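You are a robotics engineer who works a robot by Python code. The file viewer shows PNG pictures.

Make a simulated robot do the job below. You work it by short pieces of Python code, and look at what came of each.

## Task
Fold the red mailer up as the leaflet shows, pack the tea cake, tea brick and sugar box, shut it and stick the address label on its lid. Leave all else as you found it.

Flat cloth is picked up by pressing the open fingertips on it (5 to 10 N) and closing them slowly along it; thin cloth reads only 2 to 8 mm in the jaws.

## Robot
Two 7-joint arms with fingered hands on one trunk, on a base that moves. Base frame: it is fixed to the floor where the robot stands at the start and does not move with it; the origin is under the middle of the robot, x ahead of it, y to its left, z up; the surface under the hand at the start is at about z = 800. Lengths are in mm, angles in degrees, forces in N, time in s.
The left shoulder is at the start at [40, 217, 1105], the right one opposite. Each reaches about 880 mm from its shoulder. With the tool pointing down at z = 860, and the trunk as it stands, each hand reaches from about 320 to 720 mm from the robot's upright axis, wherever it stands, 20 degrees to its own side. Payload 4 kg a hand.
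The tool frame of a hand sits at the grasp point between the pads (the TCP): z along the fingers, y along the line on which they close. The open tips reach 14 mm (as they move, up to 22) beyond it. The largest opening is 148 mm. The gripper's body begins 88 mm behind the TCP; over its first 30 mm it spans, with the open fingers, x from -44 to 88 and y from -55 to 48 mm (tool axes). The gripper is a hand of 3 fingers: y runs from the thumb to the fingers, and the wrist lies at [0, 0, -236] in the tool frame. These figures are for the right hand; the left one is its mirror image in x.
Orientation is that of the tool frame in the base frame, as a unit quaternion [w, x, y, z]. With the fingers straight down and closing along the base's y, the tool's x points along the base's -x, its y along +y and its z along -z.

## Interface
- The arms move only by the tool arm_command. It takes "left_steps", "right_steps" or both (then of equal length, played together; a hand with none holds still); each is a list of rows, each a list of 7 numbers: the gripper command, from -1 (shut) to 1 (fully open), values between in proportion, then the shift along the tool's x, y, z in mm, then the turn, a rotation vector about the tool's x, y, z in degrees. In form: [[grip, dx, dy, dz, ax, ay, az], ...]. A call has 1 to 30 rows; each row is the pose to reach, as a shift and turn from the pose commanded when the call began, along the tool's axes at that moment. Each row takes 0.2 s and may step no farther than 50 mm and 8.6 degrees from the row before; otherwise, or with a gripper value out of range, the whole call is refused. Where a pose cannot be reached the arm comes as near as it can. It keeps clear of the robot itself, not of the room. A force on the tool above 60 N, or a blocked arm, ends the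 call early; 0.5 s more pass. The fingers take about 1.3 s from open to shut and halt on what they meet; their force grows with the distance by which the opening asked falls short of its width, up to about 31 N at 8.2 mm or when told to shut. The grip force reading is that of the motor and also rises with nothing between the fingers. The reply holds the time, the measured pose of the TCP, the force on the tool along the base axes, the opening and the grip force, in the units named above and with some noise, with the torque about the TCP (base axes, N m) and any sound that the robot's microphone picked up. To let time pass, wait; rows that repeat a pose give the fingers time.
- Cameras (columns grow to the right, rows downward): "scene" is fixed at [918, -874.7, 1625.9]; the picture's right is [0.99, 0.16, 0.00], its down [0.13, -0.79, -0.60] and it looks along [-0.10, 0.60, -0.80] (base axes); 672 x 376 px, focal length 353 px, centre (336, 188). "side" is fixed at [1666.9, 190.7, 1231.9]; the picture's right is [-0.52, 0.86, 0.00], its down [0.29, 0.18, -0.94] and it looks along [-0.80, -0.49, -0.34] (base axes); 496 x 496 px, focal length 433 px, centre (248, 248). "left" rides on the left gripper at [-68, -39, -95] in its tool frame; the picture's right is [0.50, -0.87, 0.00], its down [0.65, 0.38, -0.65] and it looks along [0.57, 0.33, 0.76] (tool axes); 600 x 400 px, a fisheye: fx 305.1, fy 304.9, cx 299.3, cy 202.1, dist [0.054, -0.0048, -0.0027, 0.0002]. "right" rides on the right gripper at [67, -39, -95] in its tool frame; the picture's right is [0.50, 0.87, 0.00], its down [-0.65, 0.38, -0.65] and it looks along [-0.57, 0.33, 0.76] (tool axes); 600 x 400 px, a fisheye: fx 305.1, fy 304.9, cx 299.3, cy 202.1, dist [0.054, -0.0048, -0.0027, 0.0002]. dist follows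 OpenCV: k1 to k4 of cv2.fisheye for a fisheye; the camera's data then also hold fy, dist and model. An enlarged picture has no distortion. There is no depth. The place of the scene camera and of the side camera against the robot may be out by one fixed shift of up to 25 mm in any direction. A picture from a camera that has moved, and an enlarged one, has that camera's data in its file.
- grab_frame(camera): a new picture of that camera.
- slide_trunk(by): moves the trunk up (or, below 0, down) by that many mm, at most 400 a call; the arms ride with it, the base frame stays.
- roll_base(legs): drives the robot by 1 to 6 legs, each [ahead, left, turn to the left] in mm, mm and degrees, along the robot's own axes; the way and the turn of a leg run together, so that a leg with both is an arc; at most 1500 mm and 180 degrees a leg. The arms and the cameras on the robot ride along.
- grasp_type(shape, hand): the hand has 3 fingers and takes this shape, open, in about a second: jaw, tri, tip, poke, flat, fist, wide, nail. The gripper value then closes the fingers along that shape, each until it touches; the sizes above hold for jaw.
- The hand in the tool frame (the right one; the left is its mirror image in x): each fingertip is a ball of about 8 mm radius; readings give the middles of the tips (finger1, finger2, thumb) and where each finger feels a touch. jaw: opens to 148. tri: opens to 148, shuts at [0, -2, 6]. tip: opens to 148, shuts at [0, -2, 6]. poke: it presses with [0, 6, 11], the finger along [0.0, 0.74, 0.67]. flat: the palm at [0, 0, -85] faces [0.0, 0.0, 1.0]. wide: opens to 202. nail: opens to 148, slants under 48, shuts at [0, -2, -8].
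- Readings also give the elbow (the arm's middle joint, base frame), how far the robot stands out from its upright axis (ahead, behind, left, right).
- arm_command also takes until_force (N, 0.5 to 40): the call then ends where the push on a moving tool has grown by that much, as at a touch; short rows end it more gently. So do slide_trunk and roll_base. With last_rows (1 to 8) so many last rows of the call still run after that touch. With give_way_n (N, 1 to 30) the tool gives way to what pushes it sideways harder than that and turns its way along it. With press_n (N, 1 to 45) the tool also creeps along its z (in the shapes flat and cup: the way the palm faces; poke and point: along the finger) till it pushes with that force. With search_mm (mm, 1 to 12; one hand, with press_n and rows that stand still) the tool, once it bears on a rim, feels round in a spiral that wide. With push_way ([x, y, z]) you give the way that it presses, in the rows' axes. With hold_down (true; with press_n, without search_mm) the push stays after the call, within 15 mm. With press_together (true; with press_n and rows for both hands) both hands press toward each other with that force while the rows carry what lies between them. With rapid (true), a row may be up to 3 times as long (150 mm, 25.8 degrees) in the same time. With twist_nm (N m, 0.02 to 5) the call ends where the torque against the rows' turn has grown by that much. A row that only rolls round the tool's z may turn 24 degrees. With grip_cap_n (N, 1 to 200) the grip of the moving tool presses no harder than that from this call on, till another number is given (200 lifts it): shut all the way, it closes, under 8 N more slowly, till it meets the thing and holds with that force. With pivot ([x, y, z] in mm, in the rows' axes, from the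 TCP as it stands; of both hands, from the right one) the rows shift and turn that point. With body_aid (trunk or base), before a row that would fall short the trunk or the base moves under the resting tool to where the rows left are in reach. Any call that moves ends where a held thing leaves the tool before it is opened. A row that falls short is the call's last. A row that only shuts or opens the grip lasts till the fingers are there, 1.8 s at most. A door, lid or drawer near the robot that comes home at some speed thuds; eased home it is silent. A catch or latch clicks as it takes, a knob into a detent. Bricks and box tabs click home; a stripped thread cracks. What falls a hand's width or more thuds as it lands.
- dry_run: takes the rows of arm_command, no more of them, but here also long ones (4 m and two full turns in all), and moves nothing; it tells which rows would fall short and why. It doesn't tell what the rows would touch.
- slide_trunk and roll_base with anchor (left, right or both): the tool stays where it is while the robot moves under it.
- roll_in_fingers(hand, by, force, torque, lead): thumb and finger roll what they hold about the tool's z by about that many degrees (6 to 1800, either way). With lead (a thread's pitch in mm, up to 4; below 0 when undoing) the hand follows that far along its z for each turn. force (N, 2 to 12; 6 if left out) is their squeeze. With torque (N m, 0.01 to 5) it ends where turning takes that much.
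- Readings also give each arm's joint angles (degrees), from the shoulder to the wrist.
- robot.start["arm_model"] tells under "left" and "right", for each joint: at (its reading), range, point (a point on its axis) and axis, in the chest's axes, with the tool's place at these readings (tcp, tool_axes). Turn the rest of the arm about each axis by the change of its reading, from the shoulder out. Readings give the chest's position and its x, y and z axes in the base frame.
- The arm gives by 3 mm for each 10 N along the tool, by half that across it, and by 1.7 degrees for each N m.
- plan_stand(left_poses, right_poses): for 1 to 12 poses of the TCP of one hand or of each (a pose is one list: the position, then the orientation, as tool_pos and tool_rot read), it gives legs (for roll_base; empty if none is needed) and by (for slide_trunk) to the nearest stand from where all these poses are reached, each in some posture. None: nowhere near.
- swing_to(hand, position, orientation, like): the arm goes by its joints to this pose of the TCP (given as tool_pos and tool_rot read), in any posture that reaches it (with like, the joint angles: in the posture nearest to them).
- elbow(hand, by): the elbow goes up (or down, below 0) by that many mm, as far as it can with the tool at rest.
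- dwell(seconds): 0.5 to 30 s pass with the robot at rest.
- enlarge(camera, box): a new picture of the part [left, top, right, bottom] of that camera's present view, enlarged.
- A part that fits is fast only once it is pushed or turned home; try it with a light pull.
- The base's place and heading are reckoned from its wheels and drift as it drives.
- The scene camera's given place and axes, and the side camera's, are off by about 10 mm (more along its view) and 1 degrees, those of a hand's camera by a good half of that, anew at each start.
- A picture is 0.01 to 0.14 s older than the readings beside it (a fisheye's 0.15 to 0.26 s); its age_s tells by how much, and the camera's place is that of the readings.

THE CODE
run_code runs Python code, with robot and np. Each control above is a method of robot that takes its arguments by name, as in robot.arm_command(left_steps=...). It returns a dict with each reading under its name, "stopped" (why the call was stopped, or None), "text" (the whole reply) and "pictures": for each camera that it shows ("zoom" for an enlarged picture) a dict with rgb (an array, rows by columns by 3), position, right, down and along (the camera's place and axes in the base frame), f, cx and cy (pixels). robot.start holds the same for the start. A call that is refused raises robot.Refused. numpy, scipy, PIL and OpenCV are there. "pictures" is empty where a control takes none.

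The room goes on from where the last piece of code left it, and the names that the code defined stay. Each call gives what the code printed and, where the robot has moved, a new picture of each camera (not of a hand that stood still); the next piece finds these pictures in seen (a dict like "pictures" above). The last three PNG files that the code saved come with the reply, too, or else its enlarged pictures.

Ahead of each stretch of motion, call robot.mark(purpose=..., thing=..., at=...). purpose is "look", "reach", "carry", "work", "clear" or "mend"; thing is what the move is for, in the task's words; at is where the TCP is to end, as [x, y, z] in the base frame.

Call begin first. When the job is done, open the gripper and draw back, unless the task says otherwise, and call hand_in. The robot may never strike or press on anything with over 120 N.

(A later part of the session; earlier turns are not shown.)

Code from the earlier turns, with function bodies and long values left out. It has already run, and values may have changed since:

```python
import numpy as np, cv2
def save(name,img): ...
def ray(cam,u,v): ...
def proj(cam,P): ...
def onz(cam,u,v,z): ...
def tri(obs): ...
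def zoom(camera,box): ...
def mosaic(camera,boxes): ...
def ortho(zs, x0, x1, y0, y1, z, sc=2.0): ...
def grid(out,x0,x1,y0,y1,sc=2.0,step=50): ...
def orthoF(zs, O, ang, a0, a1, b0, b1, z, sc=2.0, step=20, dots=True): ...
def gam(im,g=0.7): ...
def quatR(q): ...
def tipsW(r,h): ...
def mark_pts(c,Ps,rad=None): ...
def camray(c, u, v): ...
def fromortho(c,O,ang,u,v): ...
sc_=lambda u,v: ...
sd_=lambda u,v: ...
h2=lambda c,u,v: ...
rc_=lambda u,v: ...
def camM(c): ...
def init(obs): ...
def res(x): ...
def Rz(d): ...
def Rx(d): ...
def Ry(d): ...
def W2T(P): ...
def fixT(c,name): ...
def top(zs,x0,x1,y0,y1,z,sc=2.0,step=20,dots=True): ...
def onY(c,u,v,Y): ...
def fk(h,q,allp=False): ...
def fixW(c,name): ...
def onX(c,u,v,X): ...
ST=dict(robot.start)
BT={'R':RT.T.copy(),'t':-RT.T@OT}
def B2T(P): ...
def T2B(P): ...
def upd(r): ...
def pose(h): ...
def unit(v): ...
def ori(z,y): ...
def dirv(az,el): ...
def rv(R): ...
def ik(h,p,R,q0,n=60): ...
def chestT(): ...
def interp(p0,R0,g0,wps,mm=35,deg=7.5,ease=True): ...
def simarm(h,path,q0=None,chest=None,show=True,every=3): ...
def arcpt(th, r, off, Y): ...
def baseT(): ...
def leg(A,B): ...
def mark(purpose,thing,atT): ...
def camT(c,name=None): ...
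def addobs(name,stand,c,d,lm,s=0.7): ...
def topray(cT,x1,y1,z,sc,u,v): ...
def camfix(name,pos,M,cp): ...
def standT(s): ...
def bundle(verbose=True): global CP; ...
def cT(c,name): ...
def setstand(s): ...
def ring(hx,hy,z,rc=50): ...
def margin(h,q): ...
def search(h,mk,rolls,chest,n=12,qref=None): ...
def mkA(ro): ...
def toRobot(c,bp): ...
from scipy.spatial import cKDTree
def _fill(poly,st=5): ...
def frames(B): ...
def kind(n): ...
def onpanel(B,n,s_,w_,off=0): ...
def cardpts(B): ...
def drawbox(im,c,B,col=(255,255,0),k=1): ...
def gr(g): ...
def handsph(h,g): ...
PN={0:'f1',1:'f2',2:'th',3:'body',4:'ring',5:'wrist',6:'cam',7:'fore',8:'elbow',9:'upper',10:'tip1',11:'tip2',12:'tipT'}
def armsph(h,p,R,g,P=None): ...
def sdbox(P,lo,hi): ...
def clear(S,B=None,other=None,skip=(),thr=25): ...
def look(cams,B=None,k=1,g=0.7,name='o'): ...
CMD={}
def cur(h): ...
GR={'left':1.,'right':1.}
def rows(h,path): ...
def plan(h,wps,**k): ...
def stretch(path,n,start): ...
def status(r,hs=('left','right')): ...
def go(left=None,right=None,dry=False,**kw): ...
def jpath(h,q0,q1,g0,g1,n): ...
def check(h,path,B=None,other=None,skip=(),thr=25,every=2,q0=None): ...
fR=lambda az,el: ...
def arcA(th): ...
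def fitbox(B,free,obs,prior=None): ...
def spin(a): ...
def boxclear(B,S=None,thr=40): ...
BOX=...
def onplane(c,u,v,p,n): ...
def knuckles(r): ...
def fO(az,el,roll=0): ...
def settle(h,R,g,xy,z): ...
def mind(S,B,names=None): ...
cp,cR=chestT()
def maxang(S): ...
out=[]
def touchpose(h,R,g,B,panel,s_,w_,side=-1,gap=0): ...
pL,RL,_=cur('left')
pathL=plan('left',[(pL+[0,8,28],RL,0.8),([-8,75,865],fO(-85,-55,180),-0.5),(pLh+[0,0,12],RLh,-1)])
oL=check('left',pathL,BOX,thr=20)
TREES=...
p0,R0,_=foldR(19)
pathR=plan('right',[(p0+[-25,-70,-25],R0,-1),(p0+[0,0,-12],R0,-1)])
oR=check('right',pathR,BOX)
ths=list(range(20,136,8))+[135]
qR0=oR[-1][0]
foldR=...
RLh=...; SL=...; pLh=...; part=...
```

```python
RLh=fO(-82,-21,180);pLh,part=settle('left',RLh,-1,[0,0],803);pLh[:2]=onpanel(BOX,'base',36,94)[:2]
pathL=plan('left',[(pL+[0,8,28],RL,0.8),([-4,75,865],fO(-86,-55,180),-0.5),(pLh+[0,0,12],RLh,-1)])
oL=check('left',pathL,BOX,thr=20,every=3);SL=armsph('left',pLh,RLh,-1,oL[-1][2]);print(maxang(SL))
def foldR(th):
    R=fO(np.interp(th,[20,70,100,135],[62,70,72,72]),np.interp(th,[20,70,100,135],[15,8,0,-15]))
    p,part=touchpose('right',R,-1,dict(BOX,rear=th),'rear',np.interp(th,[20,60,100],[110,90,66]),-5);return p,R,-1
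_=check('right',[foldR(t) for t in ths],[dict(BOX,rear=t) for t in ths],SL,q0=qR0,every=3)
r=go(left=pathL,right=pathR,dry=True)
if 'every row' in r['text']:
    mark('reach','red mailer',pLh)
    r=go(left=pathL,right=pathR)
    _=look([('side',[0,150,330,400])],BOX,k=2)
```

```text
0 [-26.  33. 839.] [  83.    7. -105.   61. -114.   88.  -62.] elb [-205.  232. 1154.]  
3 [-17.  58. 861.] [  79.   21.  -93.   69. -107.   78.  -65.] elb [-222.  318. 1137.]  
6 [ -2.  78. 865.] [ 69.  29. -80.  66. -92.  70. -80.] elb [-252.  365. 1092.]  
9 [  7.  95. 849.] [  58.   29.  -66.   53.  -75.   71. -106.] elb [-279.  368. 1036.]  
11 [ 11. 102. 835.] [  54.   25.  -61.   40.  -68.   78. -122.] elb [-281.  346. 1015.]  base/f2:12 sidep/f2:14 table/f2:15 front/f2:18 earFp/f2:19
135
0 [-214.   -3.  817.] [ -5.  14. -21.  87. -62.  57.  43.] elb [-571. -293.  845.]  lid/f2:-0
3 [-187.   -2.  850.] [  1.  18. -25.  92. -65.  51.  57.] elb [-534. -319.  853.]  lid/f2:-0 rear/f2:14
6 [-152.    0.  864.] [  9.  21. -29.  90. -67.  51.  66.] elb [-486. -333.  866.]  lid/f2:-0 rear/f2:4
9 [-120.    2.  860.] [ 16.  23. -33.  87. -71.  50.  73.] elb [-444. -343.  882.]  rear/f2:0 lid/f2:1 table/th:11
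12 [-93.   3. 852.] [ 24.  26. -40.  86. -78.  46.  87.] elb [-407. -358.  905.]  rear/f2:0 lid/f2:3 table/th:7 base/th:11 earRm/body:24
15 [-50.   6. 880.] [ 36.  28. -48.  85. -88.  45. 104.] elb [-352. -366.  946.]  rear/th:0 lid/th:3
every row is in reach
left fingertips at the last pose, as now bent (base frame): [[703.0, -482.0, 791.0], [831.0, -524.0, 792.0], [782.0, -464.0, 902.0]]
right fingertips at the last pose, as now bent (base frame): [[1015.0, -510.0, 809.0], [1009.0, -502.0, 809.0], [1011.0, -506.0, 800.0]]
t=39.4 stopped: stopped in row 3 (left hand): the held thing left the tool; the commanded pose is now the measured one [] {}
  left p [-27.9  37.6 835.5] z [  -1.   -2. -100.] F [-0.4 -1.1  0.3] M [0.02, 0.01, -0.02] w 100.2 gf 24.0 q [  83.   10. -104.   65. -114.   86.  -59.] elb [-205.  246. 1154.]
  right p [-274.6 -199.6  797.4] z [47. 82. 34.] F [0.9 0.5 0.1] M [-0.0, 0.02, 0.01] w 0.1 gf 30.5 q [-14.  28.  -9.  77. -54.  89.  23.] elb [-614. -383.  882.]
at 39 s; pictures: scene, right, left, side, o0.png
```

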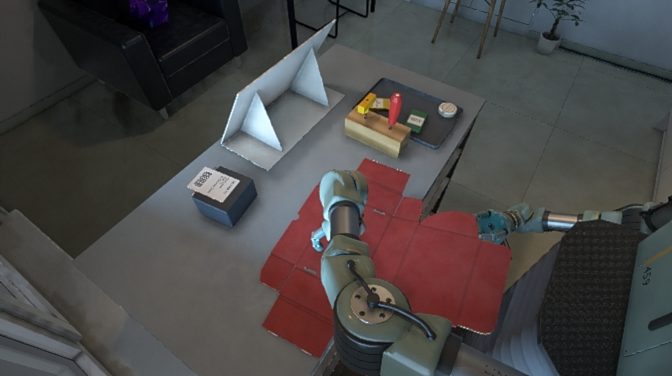

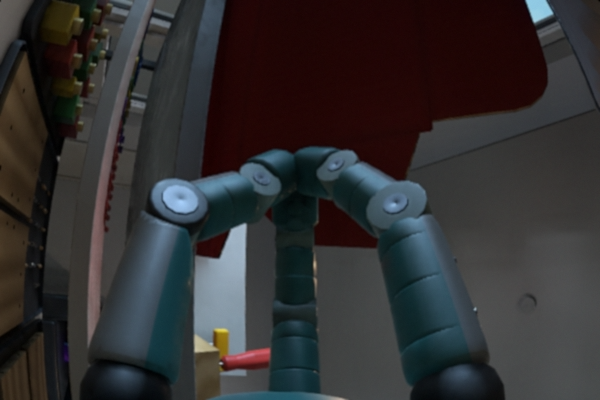

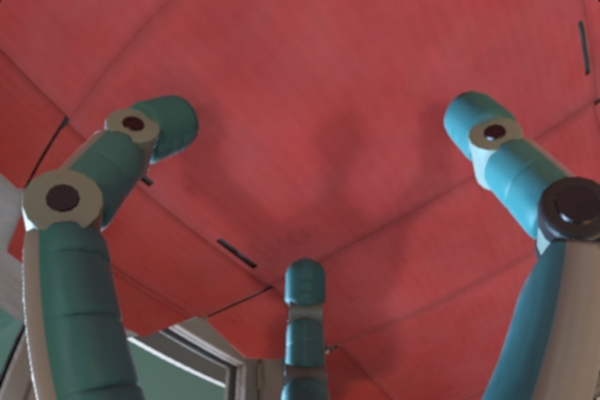

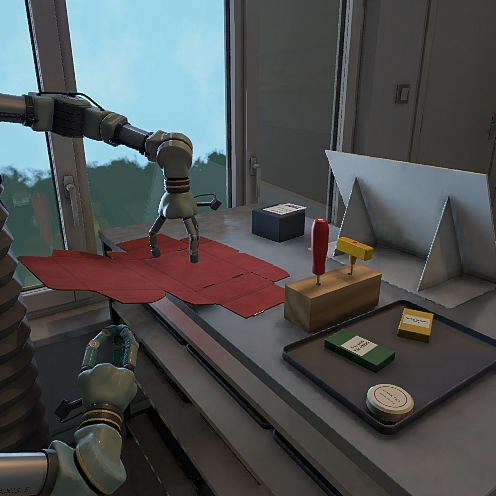

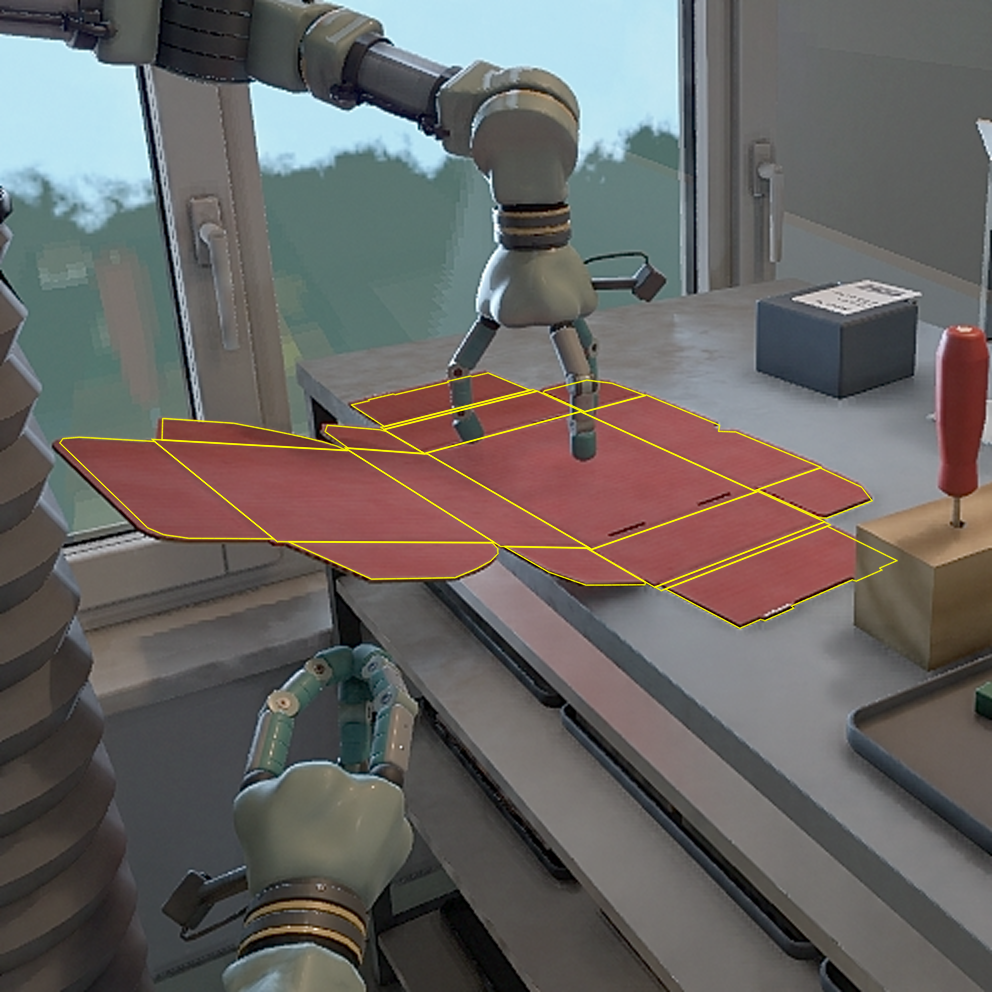

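```python
CMD.clear();GR['left']=0.3
pathL=plan('left',[([-4,75,865],fO(-86,-55,180),-0.6),(pLh+[0,0,12],RLh,-1)])
pathR=plan('right',[(p0+[-25,-70,-25],R0,-1),(p0+[0,0,-12],R0,-1)])
r=go(left=pathL,right=pathR)
_=look([('side',[0,150,330,400])],BOX,k=2)
```

```text
t=43.2 stopped: None [] {}
  left p [ 12.4 101.5 836. ] z [ 13. -93. -36.] F [ 0.9 -0.7  0.8] M [0.01, 0.0, 0.0] w 0.0 gf 30.8 q [  54.   26.  -61.   43.  -68.   77. -121.] elb [-282.  354. 1014.]
  right p [-213.    -1.6  803.2] z [46. 85. 26.] F [-0.  -0.8  0. ] M [-0.01, -0.02, -0.02] w 0.1 gf 31.1 q [ -6.  13. -21.  85. -62.  60.  40.] elb [-571. -287.  844.]
at 43 s; pictures: scene, right, left, side, o0.png
```

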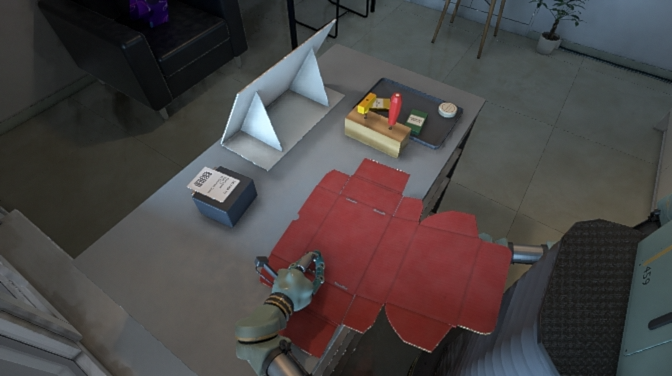

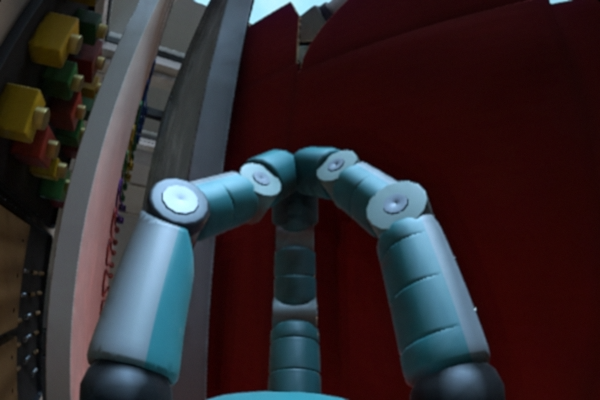

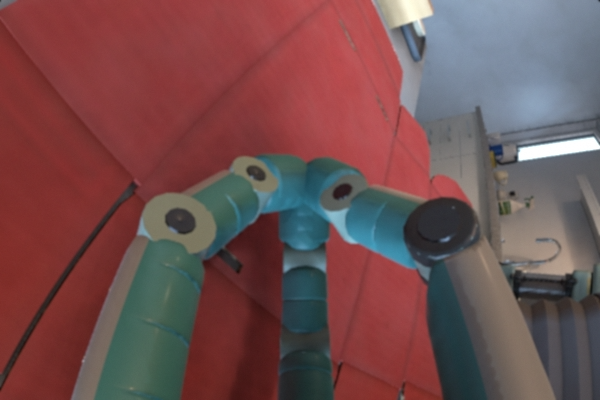

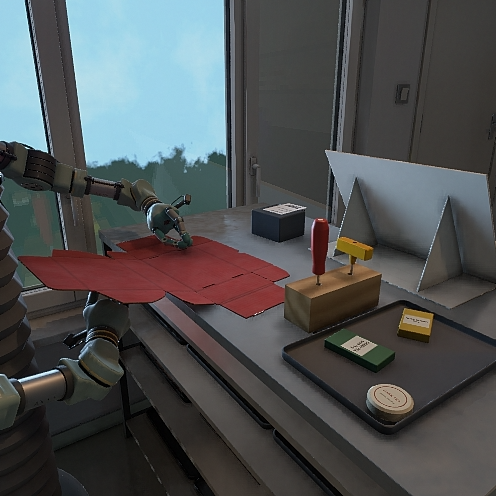

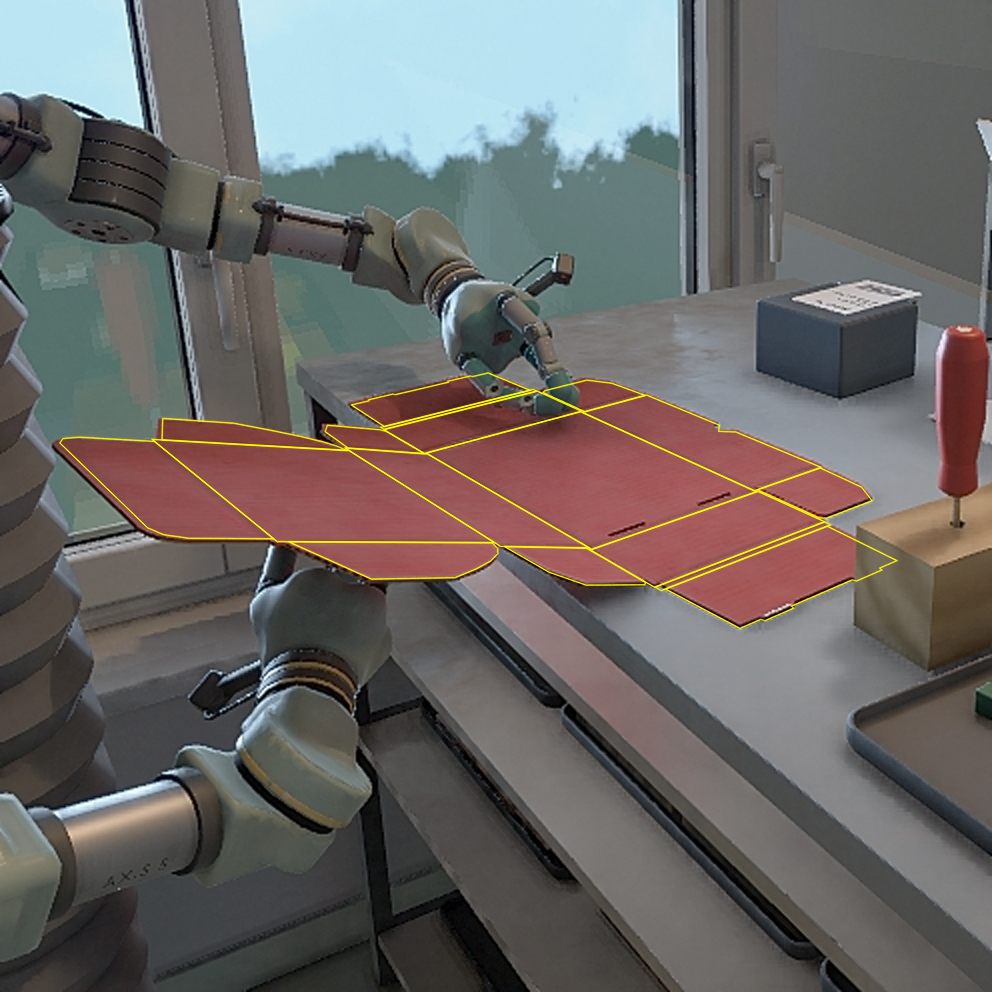

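```python
def hold(h,n,steps=(5,9,11,11,11,11)):
    p,R,g=cur(h)
    r=go(**{h:[(p+[0,0,-d],R,g) for d in steps]},press_n=n,hold_down=True,push_way=[float(v) for v in R.T@[0,0,-1]])
    print([l for l in r['text'].split('\n') if 'press' in l or 'mean' in l or 'fingertips' in l]);return r
mark('work','red mailer',pLh)
r=hold('left',18)
```

```text
t=44.5 stopped: None [] {'left_touch': [[-20.4, 17.5, -6.4], [20.5, 18.4, -5.8], None]}
  left p [ 12.3 101.6 818.1] z [ 13. -93. -35.] F [-6.7  2.9 19.1] M [0.27, 0.19, 0.03] w 0.0 gf 30.9 q [  54.   22.  -62.   33.  -67.   81. -128.] elb [-275.  327. 1012.]
['left_mean force: [2.99, -4.84, 18.88]', 'left_still pressing with: 18', 'left_fingertips: [[-4.8, 0.9, 4.7], [4.7, 0.9, 6.6], [0.5, -5.7, 6.1]]', 'right_mean force: [-0.08, 0.12, 0.1]', 'right_fingertips: [[5.0, 2.5, 5.9], [-5.5, 3.2, 6.1], [-0.1, -6.3, 4.9]]']
at 45 s; pictures: scene, left, side
```

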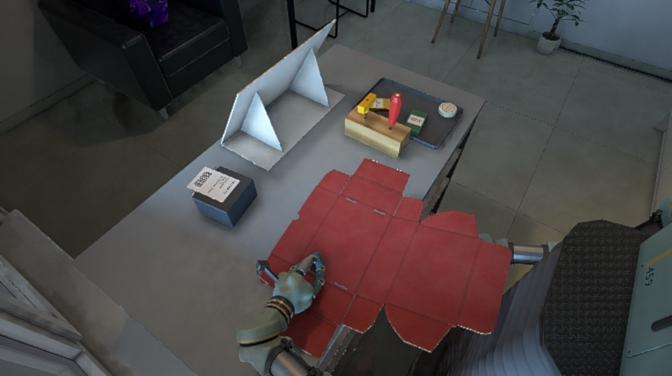

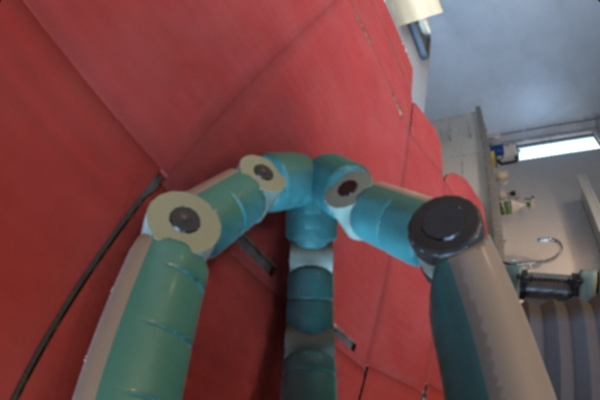

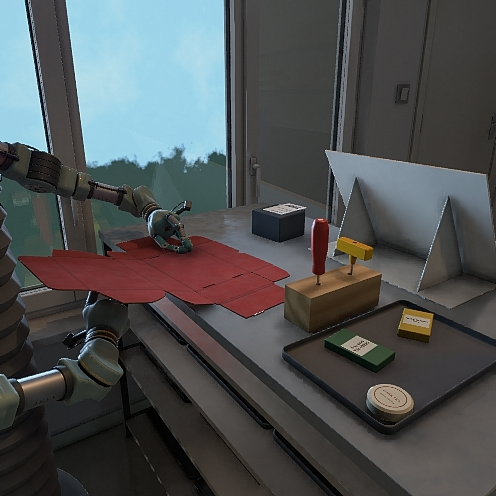

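```python
path=plan('right',[foldR(t) for t in (20,35,50,65,80,92,102)],mm=14)
mark('work','red mailer rear wall',foldR(133)[0])
r=go(right=path); status(r,['left'])
_=look([('side',[0,80,300,380]),('scene',[230,110,510,376])],dict(BOX,rear=102),k=2)
```

```text
t=47.2 stopped: None [] {'left_touch': [[-19.2, 18.5, -5.9], [20.1, 17.9, -7.2], None], 'right_touch': [None, [-27.4, 11.1, -5.2], None]}
  right p [-108.3    3.2  858.3] z [31. 95. -1.] F [-3.7  0.2  1.5] M [-0.01, -0.06, -0.06] w 0.1 gf 31.3 q [ 18.  23. -34.  87. -75.  49.  78.] elb [-433. -344.  888.]
t=47.2 stopped: None [] {'left_touch': [[-19.2, 18.5, -5.9], [20.1, 17.9, -7.2], None], 'right_touch': [None, [-27.4, 11.1, -5.2], None]}
  left p [ 15.2  99.5 817.8] z [ 13. -93. -35.] F [ 1.6 -1.3 18.1] M [0.24, 0.09, 0.18] w 0.0 gf 30.5 q [  54.   22.  -62.   33.  -67.   81. -128.] elb [-275.  328. 1014.]
at 47 s; pictures: scene, right, side, o0.png, o1.png
```

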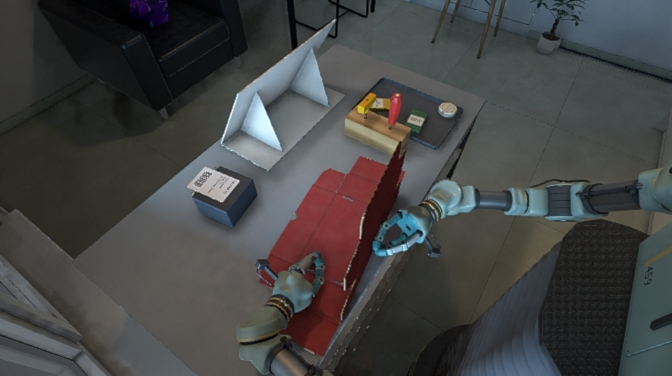

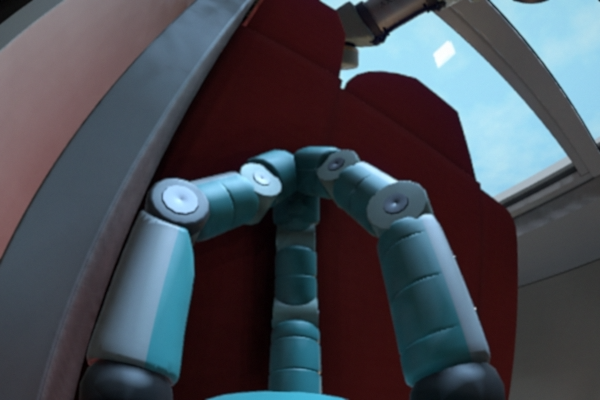

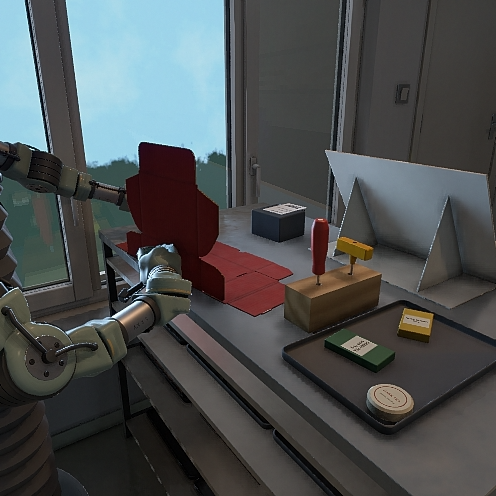

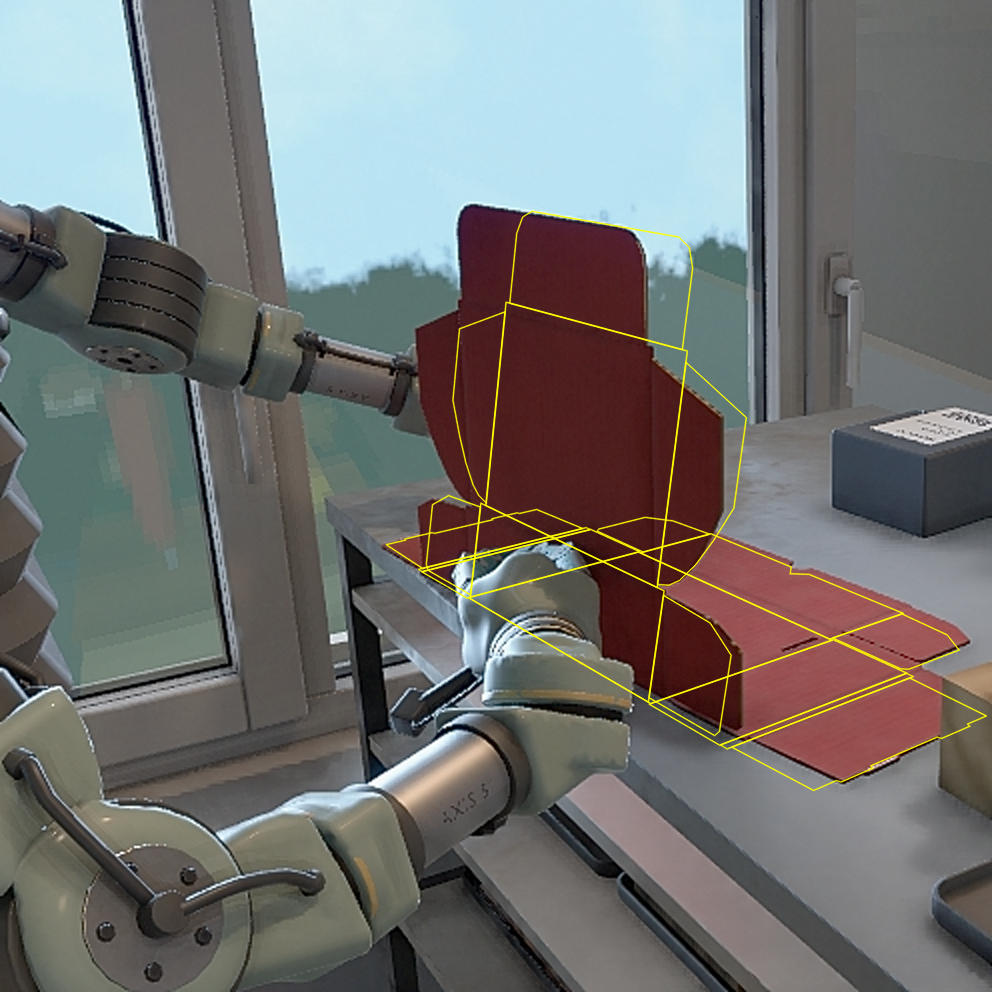

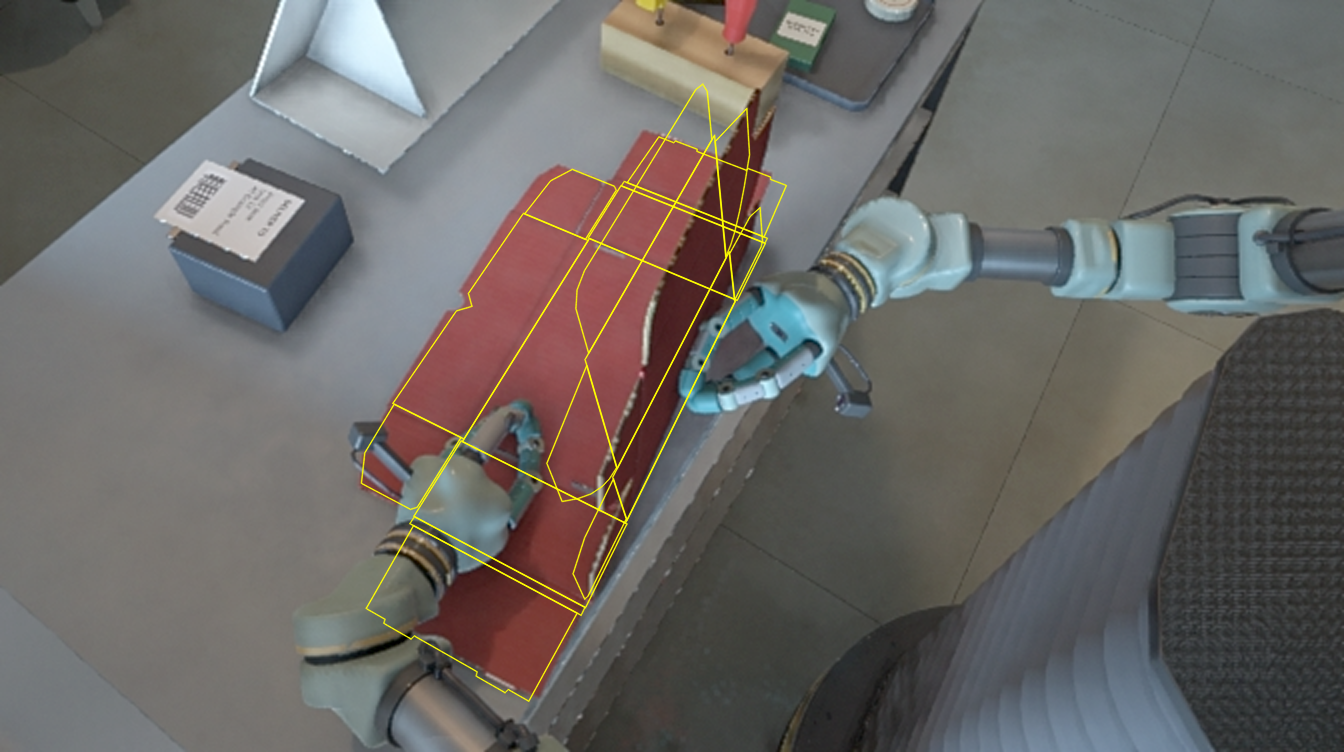

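```python
cs=cT(zoom('side',[0,80,300,380]),'side');cc_=cT(zoom('scene',[230,110,510,376]),'scene')
BOX=fitbox(dict(BOX,rear=90),['x','y','yaw','rear','lid'],[(cs,840/2,779/2,'innerm',72.5,-72.5),(cs,663/2,588/2,'rear',75,-119),(cs,652/2,347/2,'lid',152,-111),(cs,459/2,300/2,'lid',152,111),(cs,724/2,412/2,'dustm',65,123),(cs,416/2,329/2,'dustp',65,123),
(cc_,529/2,696/2,'innerp',72.5,-72.5),(cc_,643/2,132/2,'innerm',72.5,72.5),(cc_,612/2,252/2,'base',41.5,-115.7),(cc_,558/2,166/2,'earFm',74,56)])
pR,RR=pose('right');print(clear(armsph('right',pR,RR,-1),BOX,thr=10))
pL,RL=pose('left');SL=armsph('left',pL,RL,-1)
TREES={a:cKDTree(np.vstack([q for n,q in cardpts(dict(BOX,rear=a)).items() if n in('rear','lid','dustp','earRp','tuck')])) for a in range(90,156,3)};print(maxang(SL))
def foldR(th):
    R=fO(np.interp(th,[20,70,100,135],[62,70,72,72]),np.interp(th,[20,70,95,135],[15,8,-1,-17]))
    p,part=touchpose('right',R,-1,dict(BOX,rear=th),'rear',np.interp(th,[20,60,100,135],[110,90,64,60]),np.interp(th,[95,120],[-5,15]),gap=-3);return p,R,-1
tt=[100,108,116,124,130,135]
_=check('right',[foldR(t) for t in tt],[dict(BOX,rear=t) for t in tt],SL,every=1)
```

```text
{'x': np.float64(-6.7), 'y': np.float64(4.4), 'yaw': np.float64(8.3), 'rear': np.float64(91.4), 'lid': np.float64(-0.4)} res [1.8 1.2 2.1 2.  4.  2.4 2.6 0.4 3.7 0.3]
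rear/f2:-5 lid/f2:-3 table/th:9
135
0 [-101.    4.  853.] [ 21.  23. -36.  84. -76.  49.  79.] elb [-422. -345.  894.]  rear/f2:-3 lid/f2:1 table/th:5 base/th:20
1 [-94.  10. 851.] [ 23.  24. -39.  85. -79.  47.  85.] elb [-410. -347.  901.]  rear/f2:-3 lid/f2:2 table/th:5 base/th:14
2 [-87.  17. 848.] [ 26.  24. -42.  85. -83.  45.  91.] elb [-397. -347.  908.]  rear/f2:-3 lid/f2:3 table/th:4 base/th:9
3 [-56.  22. 881.] [ 34.  25. -45.  85. -88.  44. 103.] elb [-360. -351.  935.]  rear/th:-3 lid/f2:-2
4 [-51.  24. 877.] [ 36.  25. -47.  84. -90.  45. 105.] elb [-352. -350.  941.]  rear/th:-3 lid/th:0
5 [-46.  25. 873.] [ 37.  25. -49.  83. -92.  45. 108.] elb [-345. -349.  946.]  rear/th:-3 lid/th:1
at 47 s; pictures: 157_zoom.png, 158_zoom.png
```

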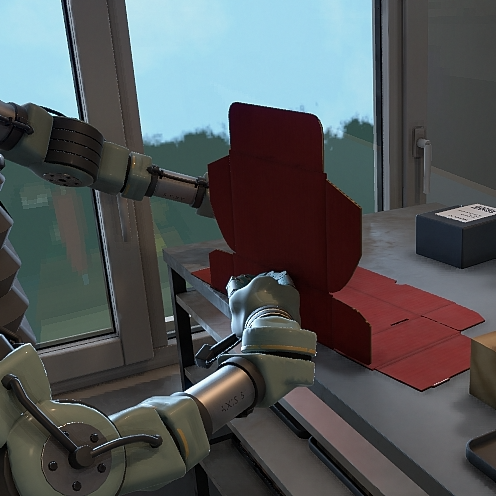

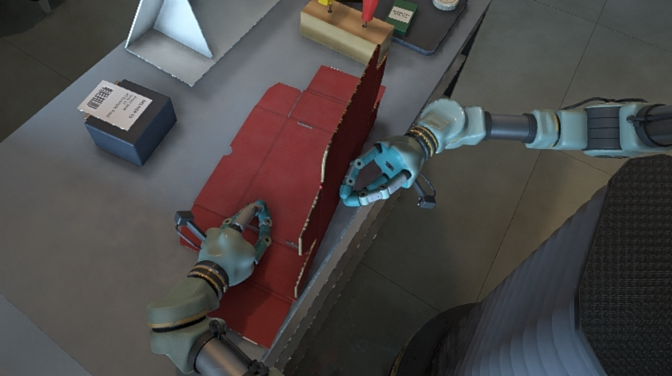

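```python
path=plan('right',[([-88,10,865],fO(72,-7),-1),([-64,18,873],fO(72,-13),-1),([-43,25,871],fO(72,-17),-1)],mm=11)
r=go(right=path); status(r,['left'])
cs,cc_=look([('side',[40,100,340,400]),('scene',[200,90,480,356])],dict(BOX,rear=135),k=2)
```

```text
t=49.2 stopped: None [] {'left_touch': [[-20.7, 18.1, -6.1], [20.1, 17.5, -6.3], None]}
  right p [-43.3  23.8 871.4] z [ 29.  91. -30.] F [-3.3  0.1  0.7] M [0.02, 0.03, 0.01] w 0.1 gf 31.0 q [ 37.  25. -49.  84. -93.  44. 109.] elb [-342. -351.  944.]
t=49.2 stopped: None [] {'left_touch': [[-20.7, 18.1, -6.1], [20.1, 17.5, -6.3], None]}
  left p [ 15.3  99.4 817.8] z [ 13. -93. -35.] F [-1.2 -0.5 17.7] M [0.24, 0.09, 0.09] w 0.0 gf 30.7 q [  54.   22.  -62.   33.  -67.   81. -128.] elb [-271.  326. 1013.]
at 49 s; pictures: scene, right, side, o0.png, o1.png
```

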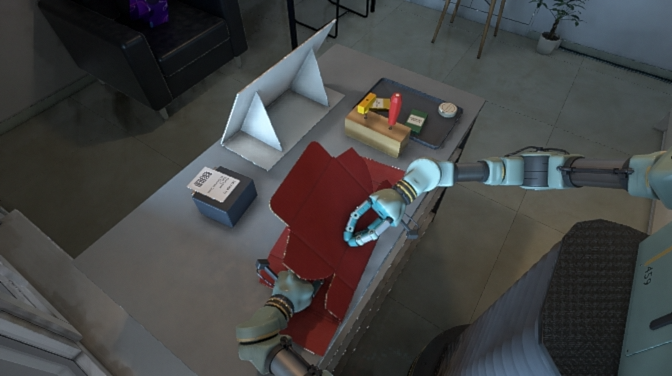

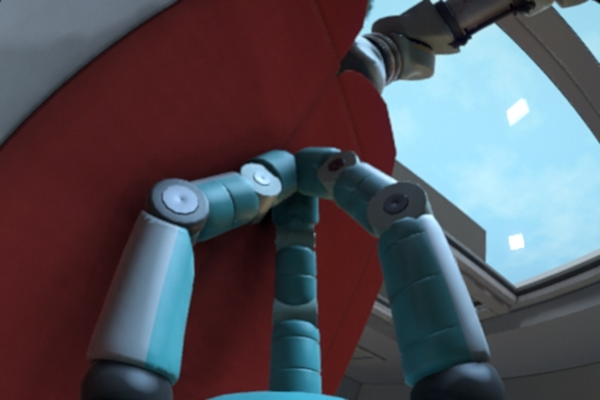

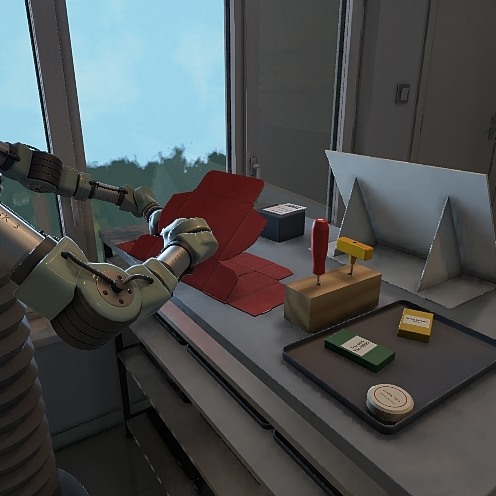

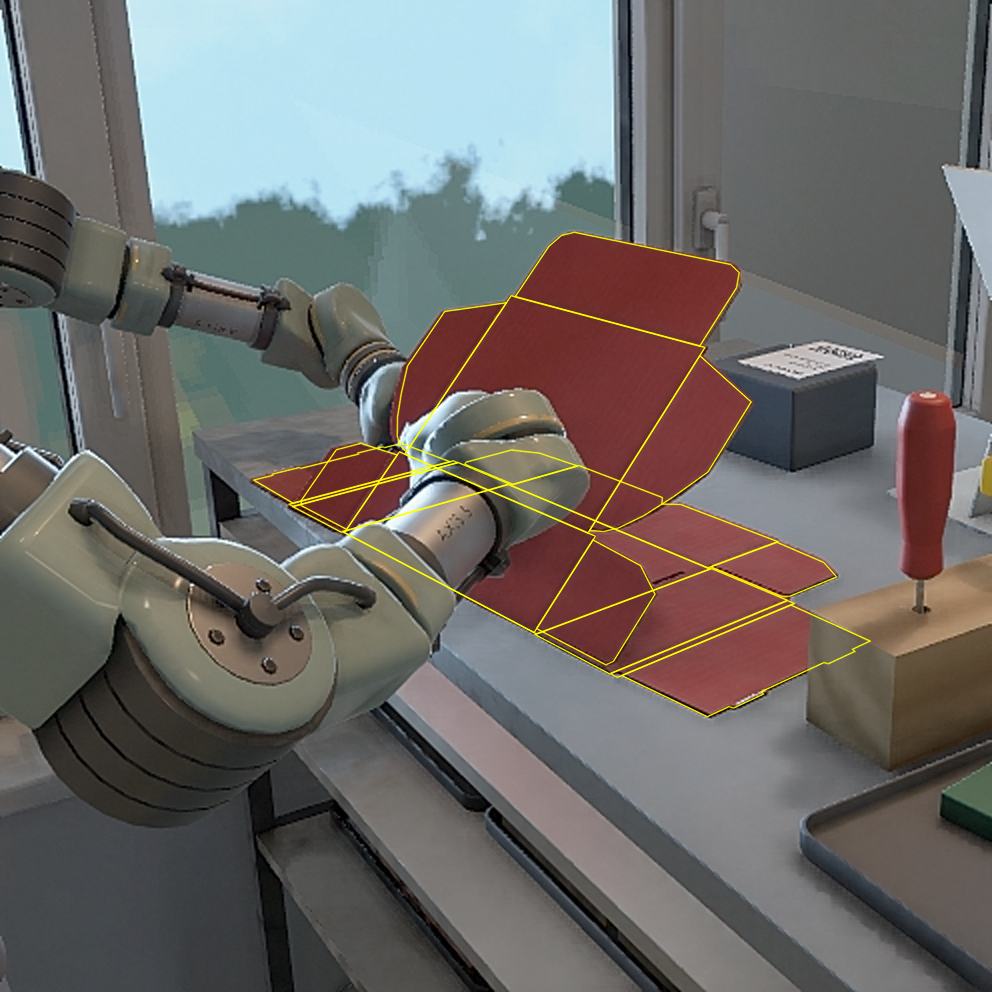

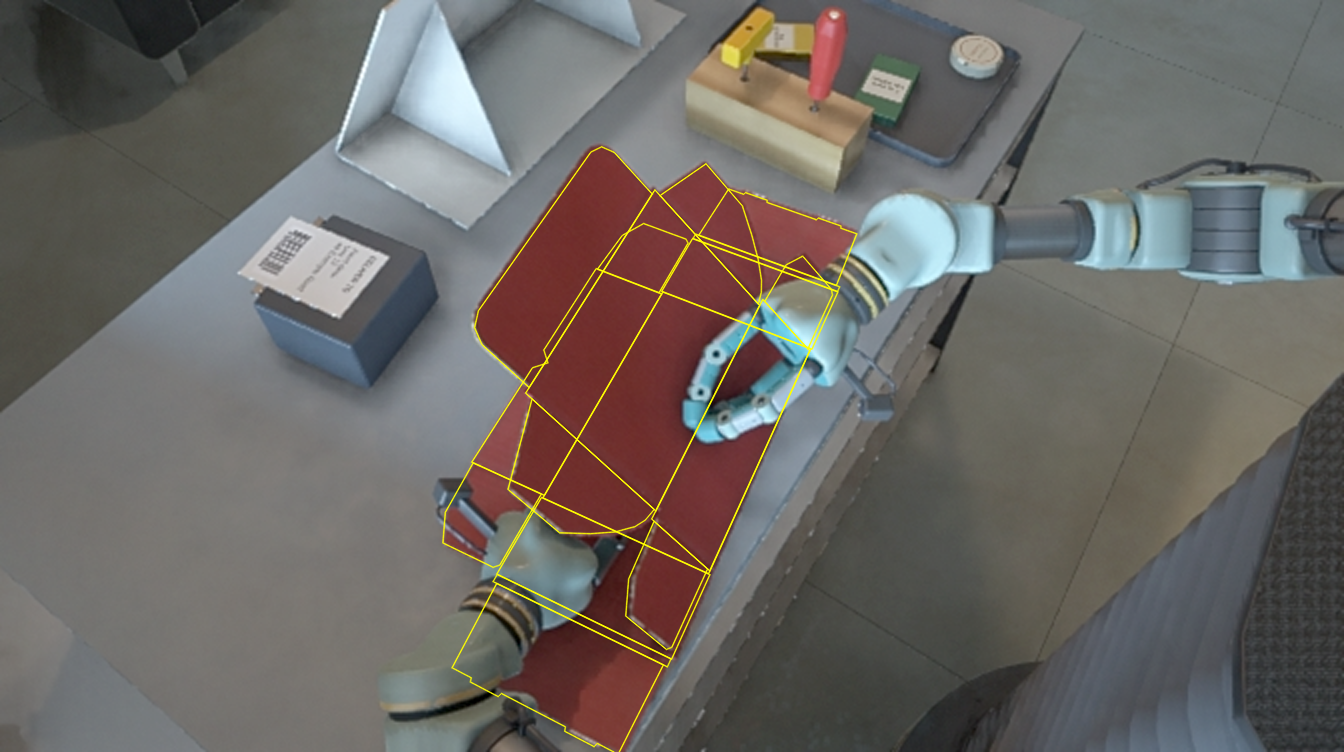

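```python
path=plan('right',[([-70,15,876],fO(72,-14),-1),([-110,0,874],fO(72,-8),-1),([-165,-15,872],fO(70,-2),-1)],mm=18)
mark('clear','red mailer rear wall',path[-1][0])
r=go(right=path); status(r,['left'])
cs,cc_=look([('side',[0,100,300,400]),('scene',[230,90,510,356])],dict(BOX,rear=90),k=2)
```

```text
t=52.2 stopped: None [] {'left_touch': [[-20.3, 17.8, -5.7], [20.2, 17.9, -5.8], None], 'right_touch': [None, [-40.0, 24.5, -34.6], None]}
  right p [-164.3  -14.2  873.3] z [34. 94. -4.] F [-1.  -0.4  0.2] M [0.04, 0.05, -0.03] w 0.1 gf 31.2 q [ 11.  31. -35. 103. -77.  39.  89.] elb [-478. -390.  894.]
t=52.2 stopped: None [] {'left_touch': [[-20.3, 17.8, -5.7], [20.2, 17.9, -5.8], None], 'right_touch': [None, [-40.0, 24.5, -34.6], None]}
  left p [ 15.2  99.5 817.8] z [ 13. -93. -35.] F [ 1.  -0.  18.3] M [0.22, 0.09, 0.1] w 0.0 gf 31.0 q [  54.   22.  -62.   33.  -67.   81. -129.] elb [-272.  327. 1015.]
at 52 s; pictures: scene, right, side, o0.png, o1.png
```

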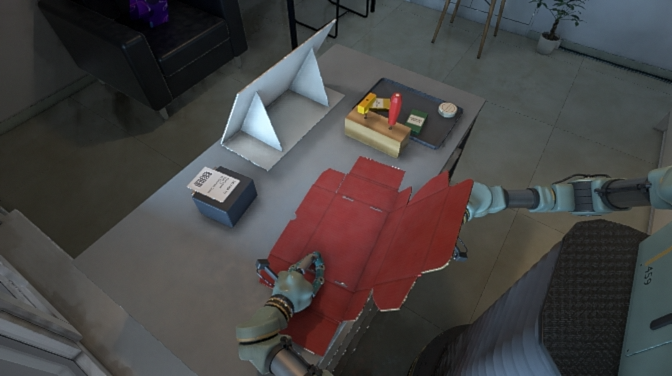

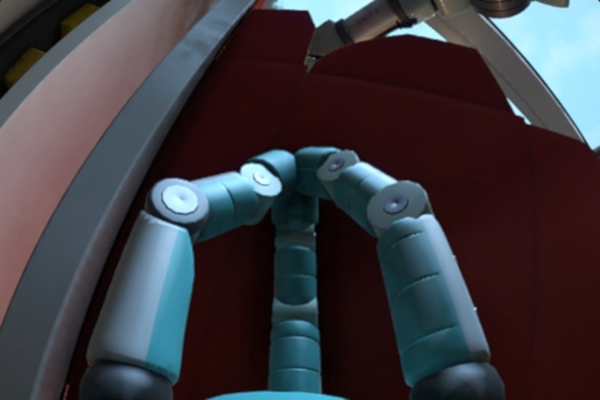

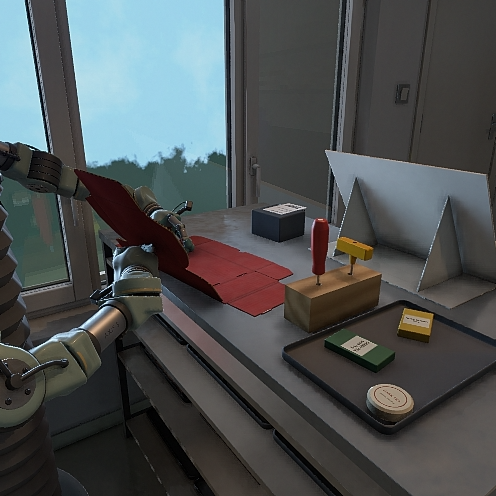

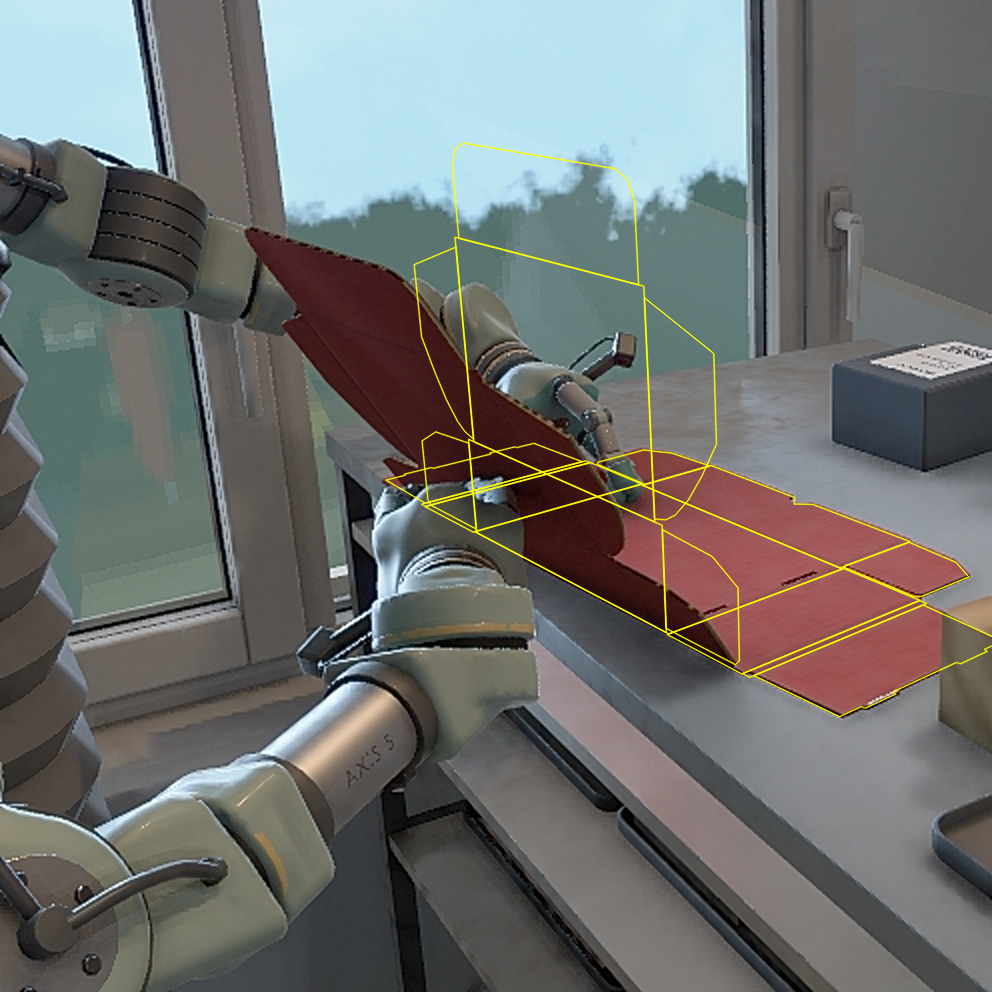

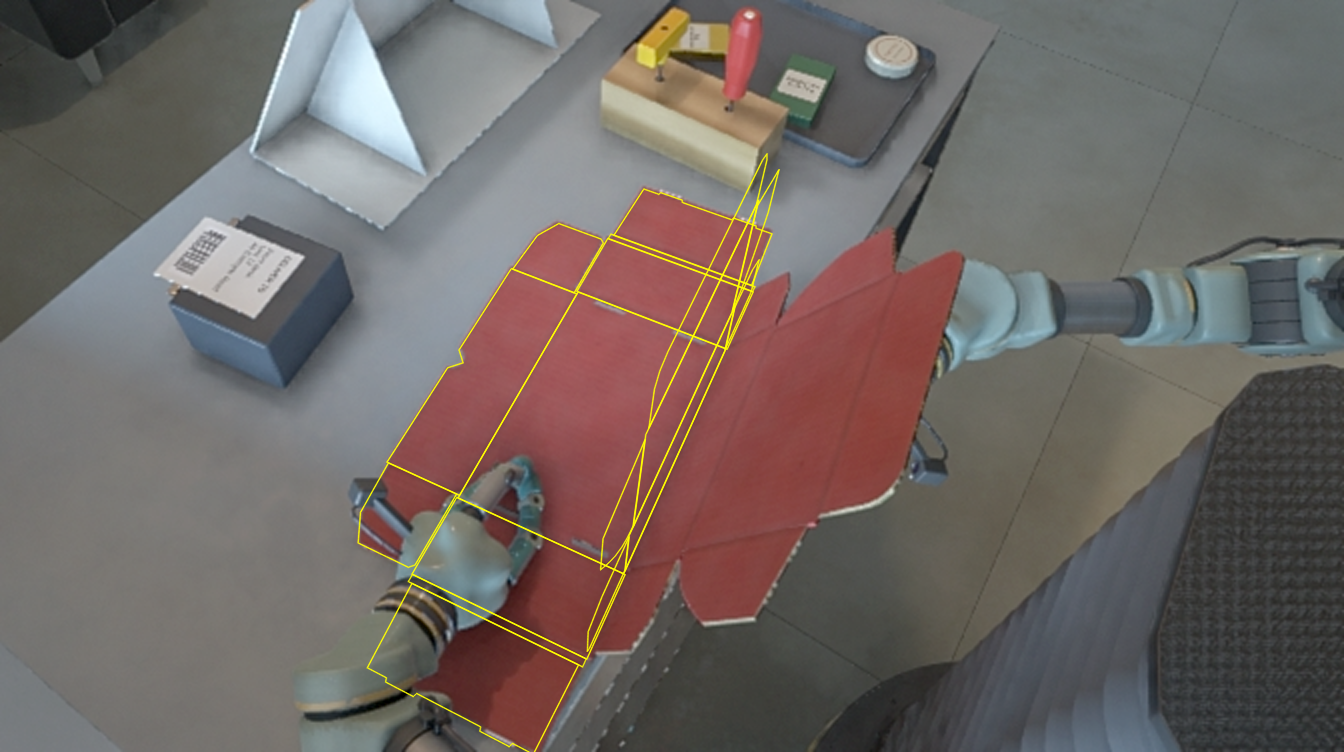

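```python
BOX=fitbox(dict(BOX,rear=57),['rear','lid'],[(cc_,680/2,560/2,'rear',75,116),(cc_,815/2,523/2,'lid',152,111),(cc_,893/2,274/2,'lid',152,-111),(cc_,780/2,323/2,'rear',75,-116),(cs,285/2,324/2,'lid',152,111),(cs,611/2,557/2,'rear',75,-119)])
r=upd(robot.dwell(seconds=1.0));print([l for l in r['text'].split('\n') if 'force' in l or 'touch' in l or 'torque' in l])
def contact(h):
    p,R=pose(h);return [p+R@np.array(t) for t in ST.get(h+'_touch',[]) if t is not None]
o,s,w,n=frames(BOX)['rear'];F=BT['R']@np.array(r.get('right_mean force',r['right_wrist_force']));c=contact('right')[0]
print(F,F@n,(c-o)@s,(c-o)@n,'moment',np.cross(c-o,F)@w/1000)
```

```text
{'rear': np.float64(57.4), 'lid': np.float64(0.1)} res [2.2 5.2 8.  8.8 9.9 1.3]
['left_wrist_force: [-1.4, -0.3, 17.6]', 'left_mean force: [-0.43, 0.03, 17.93]', 'left_wrist_torque: [-0.22, 0.05, 0.13]', 'left_gripper_force: 31.3', 'left_touch: [[-19.6, 17.4, -6.2], [20.2, 17.9, -6.2], -]', 'right_wrist_force: [0.6, -0.9, 0.1]', 'right_mean force: [0.25, -0.05, -0.19]', 'right_wrist_torque: [-0.04, -0.01, -0.03]', 'right_gripper_force: 31.3', 'right_touch: [-, [-40.2, 24.3, -35.0], -]']
[-0.2 -0.1 -0.2] -0.3152174427587811 114.90998154177531 1.0735491947511722 moment -0.036196031114185664
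at 53 s; pictures: scene, side
```

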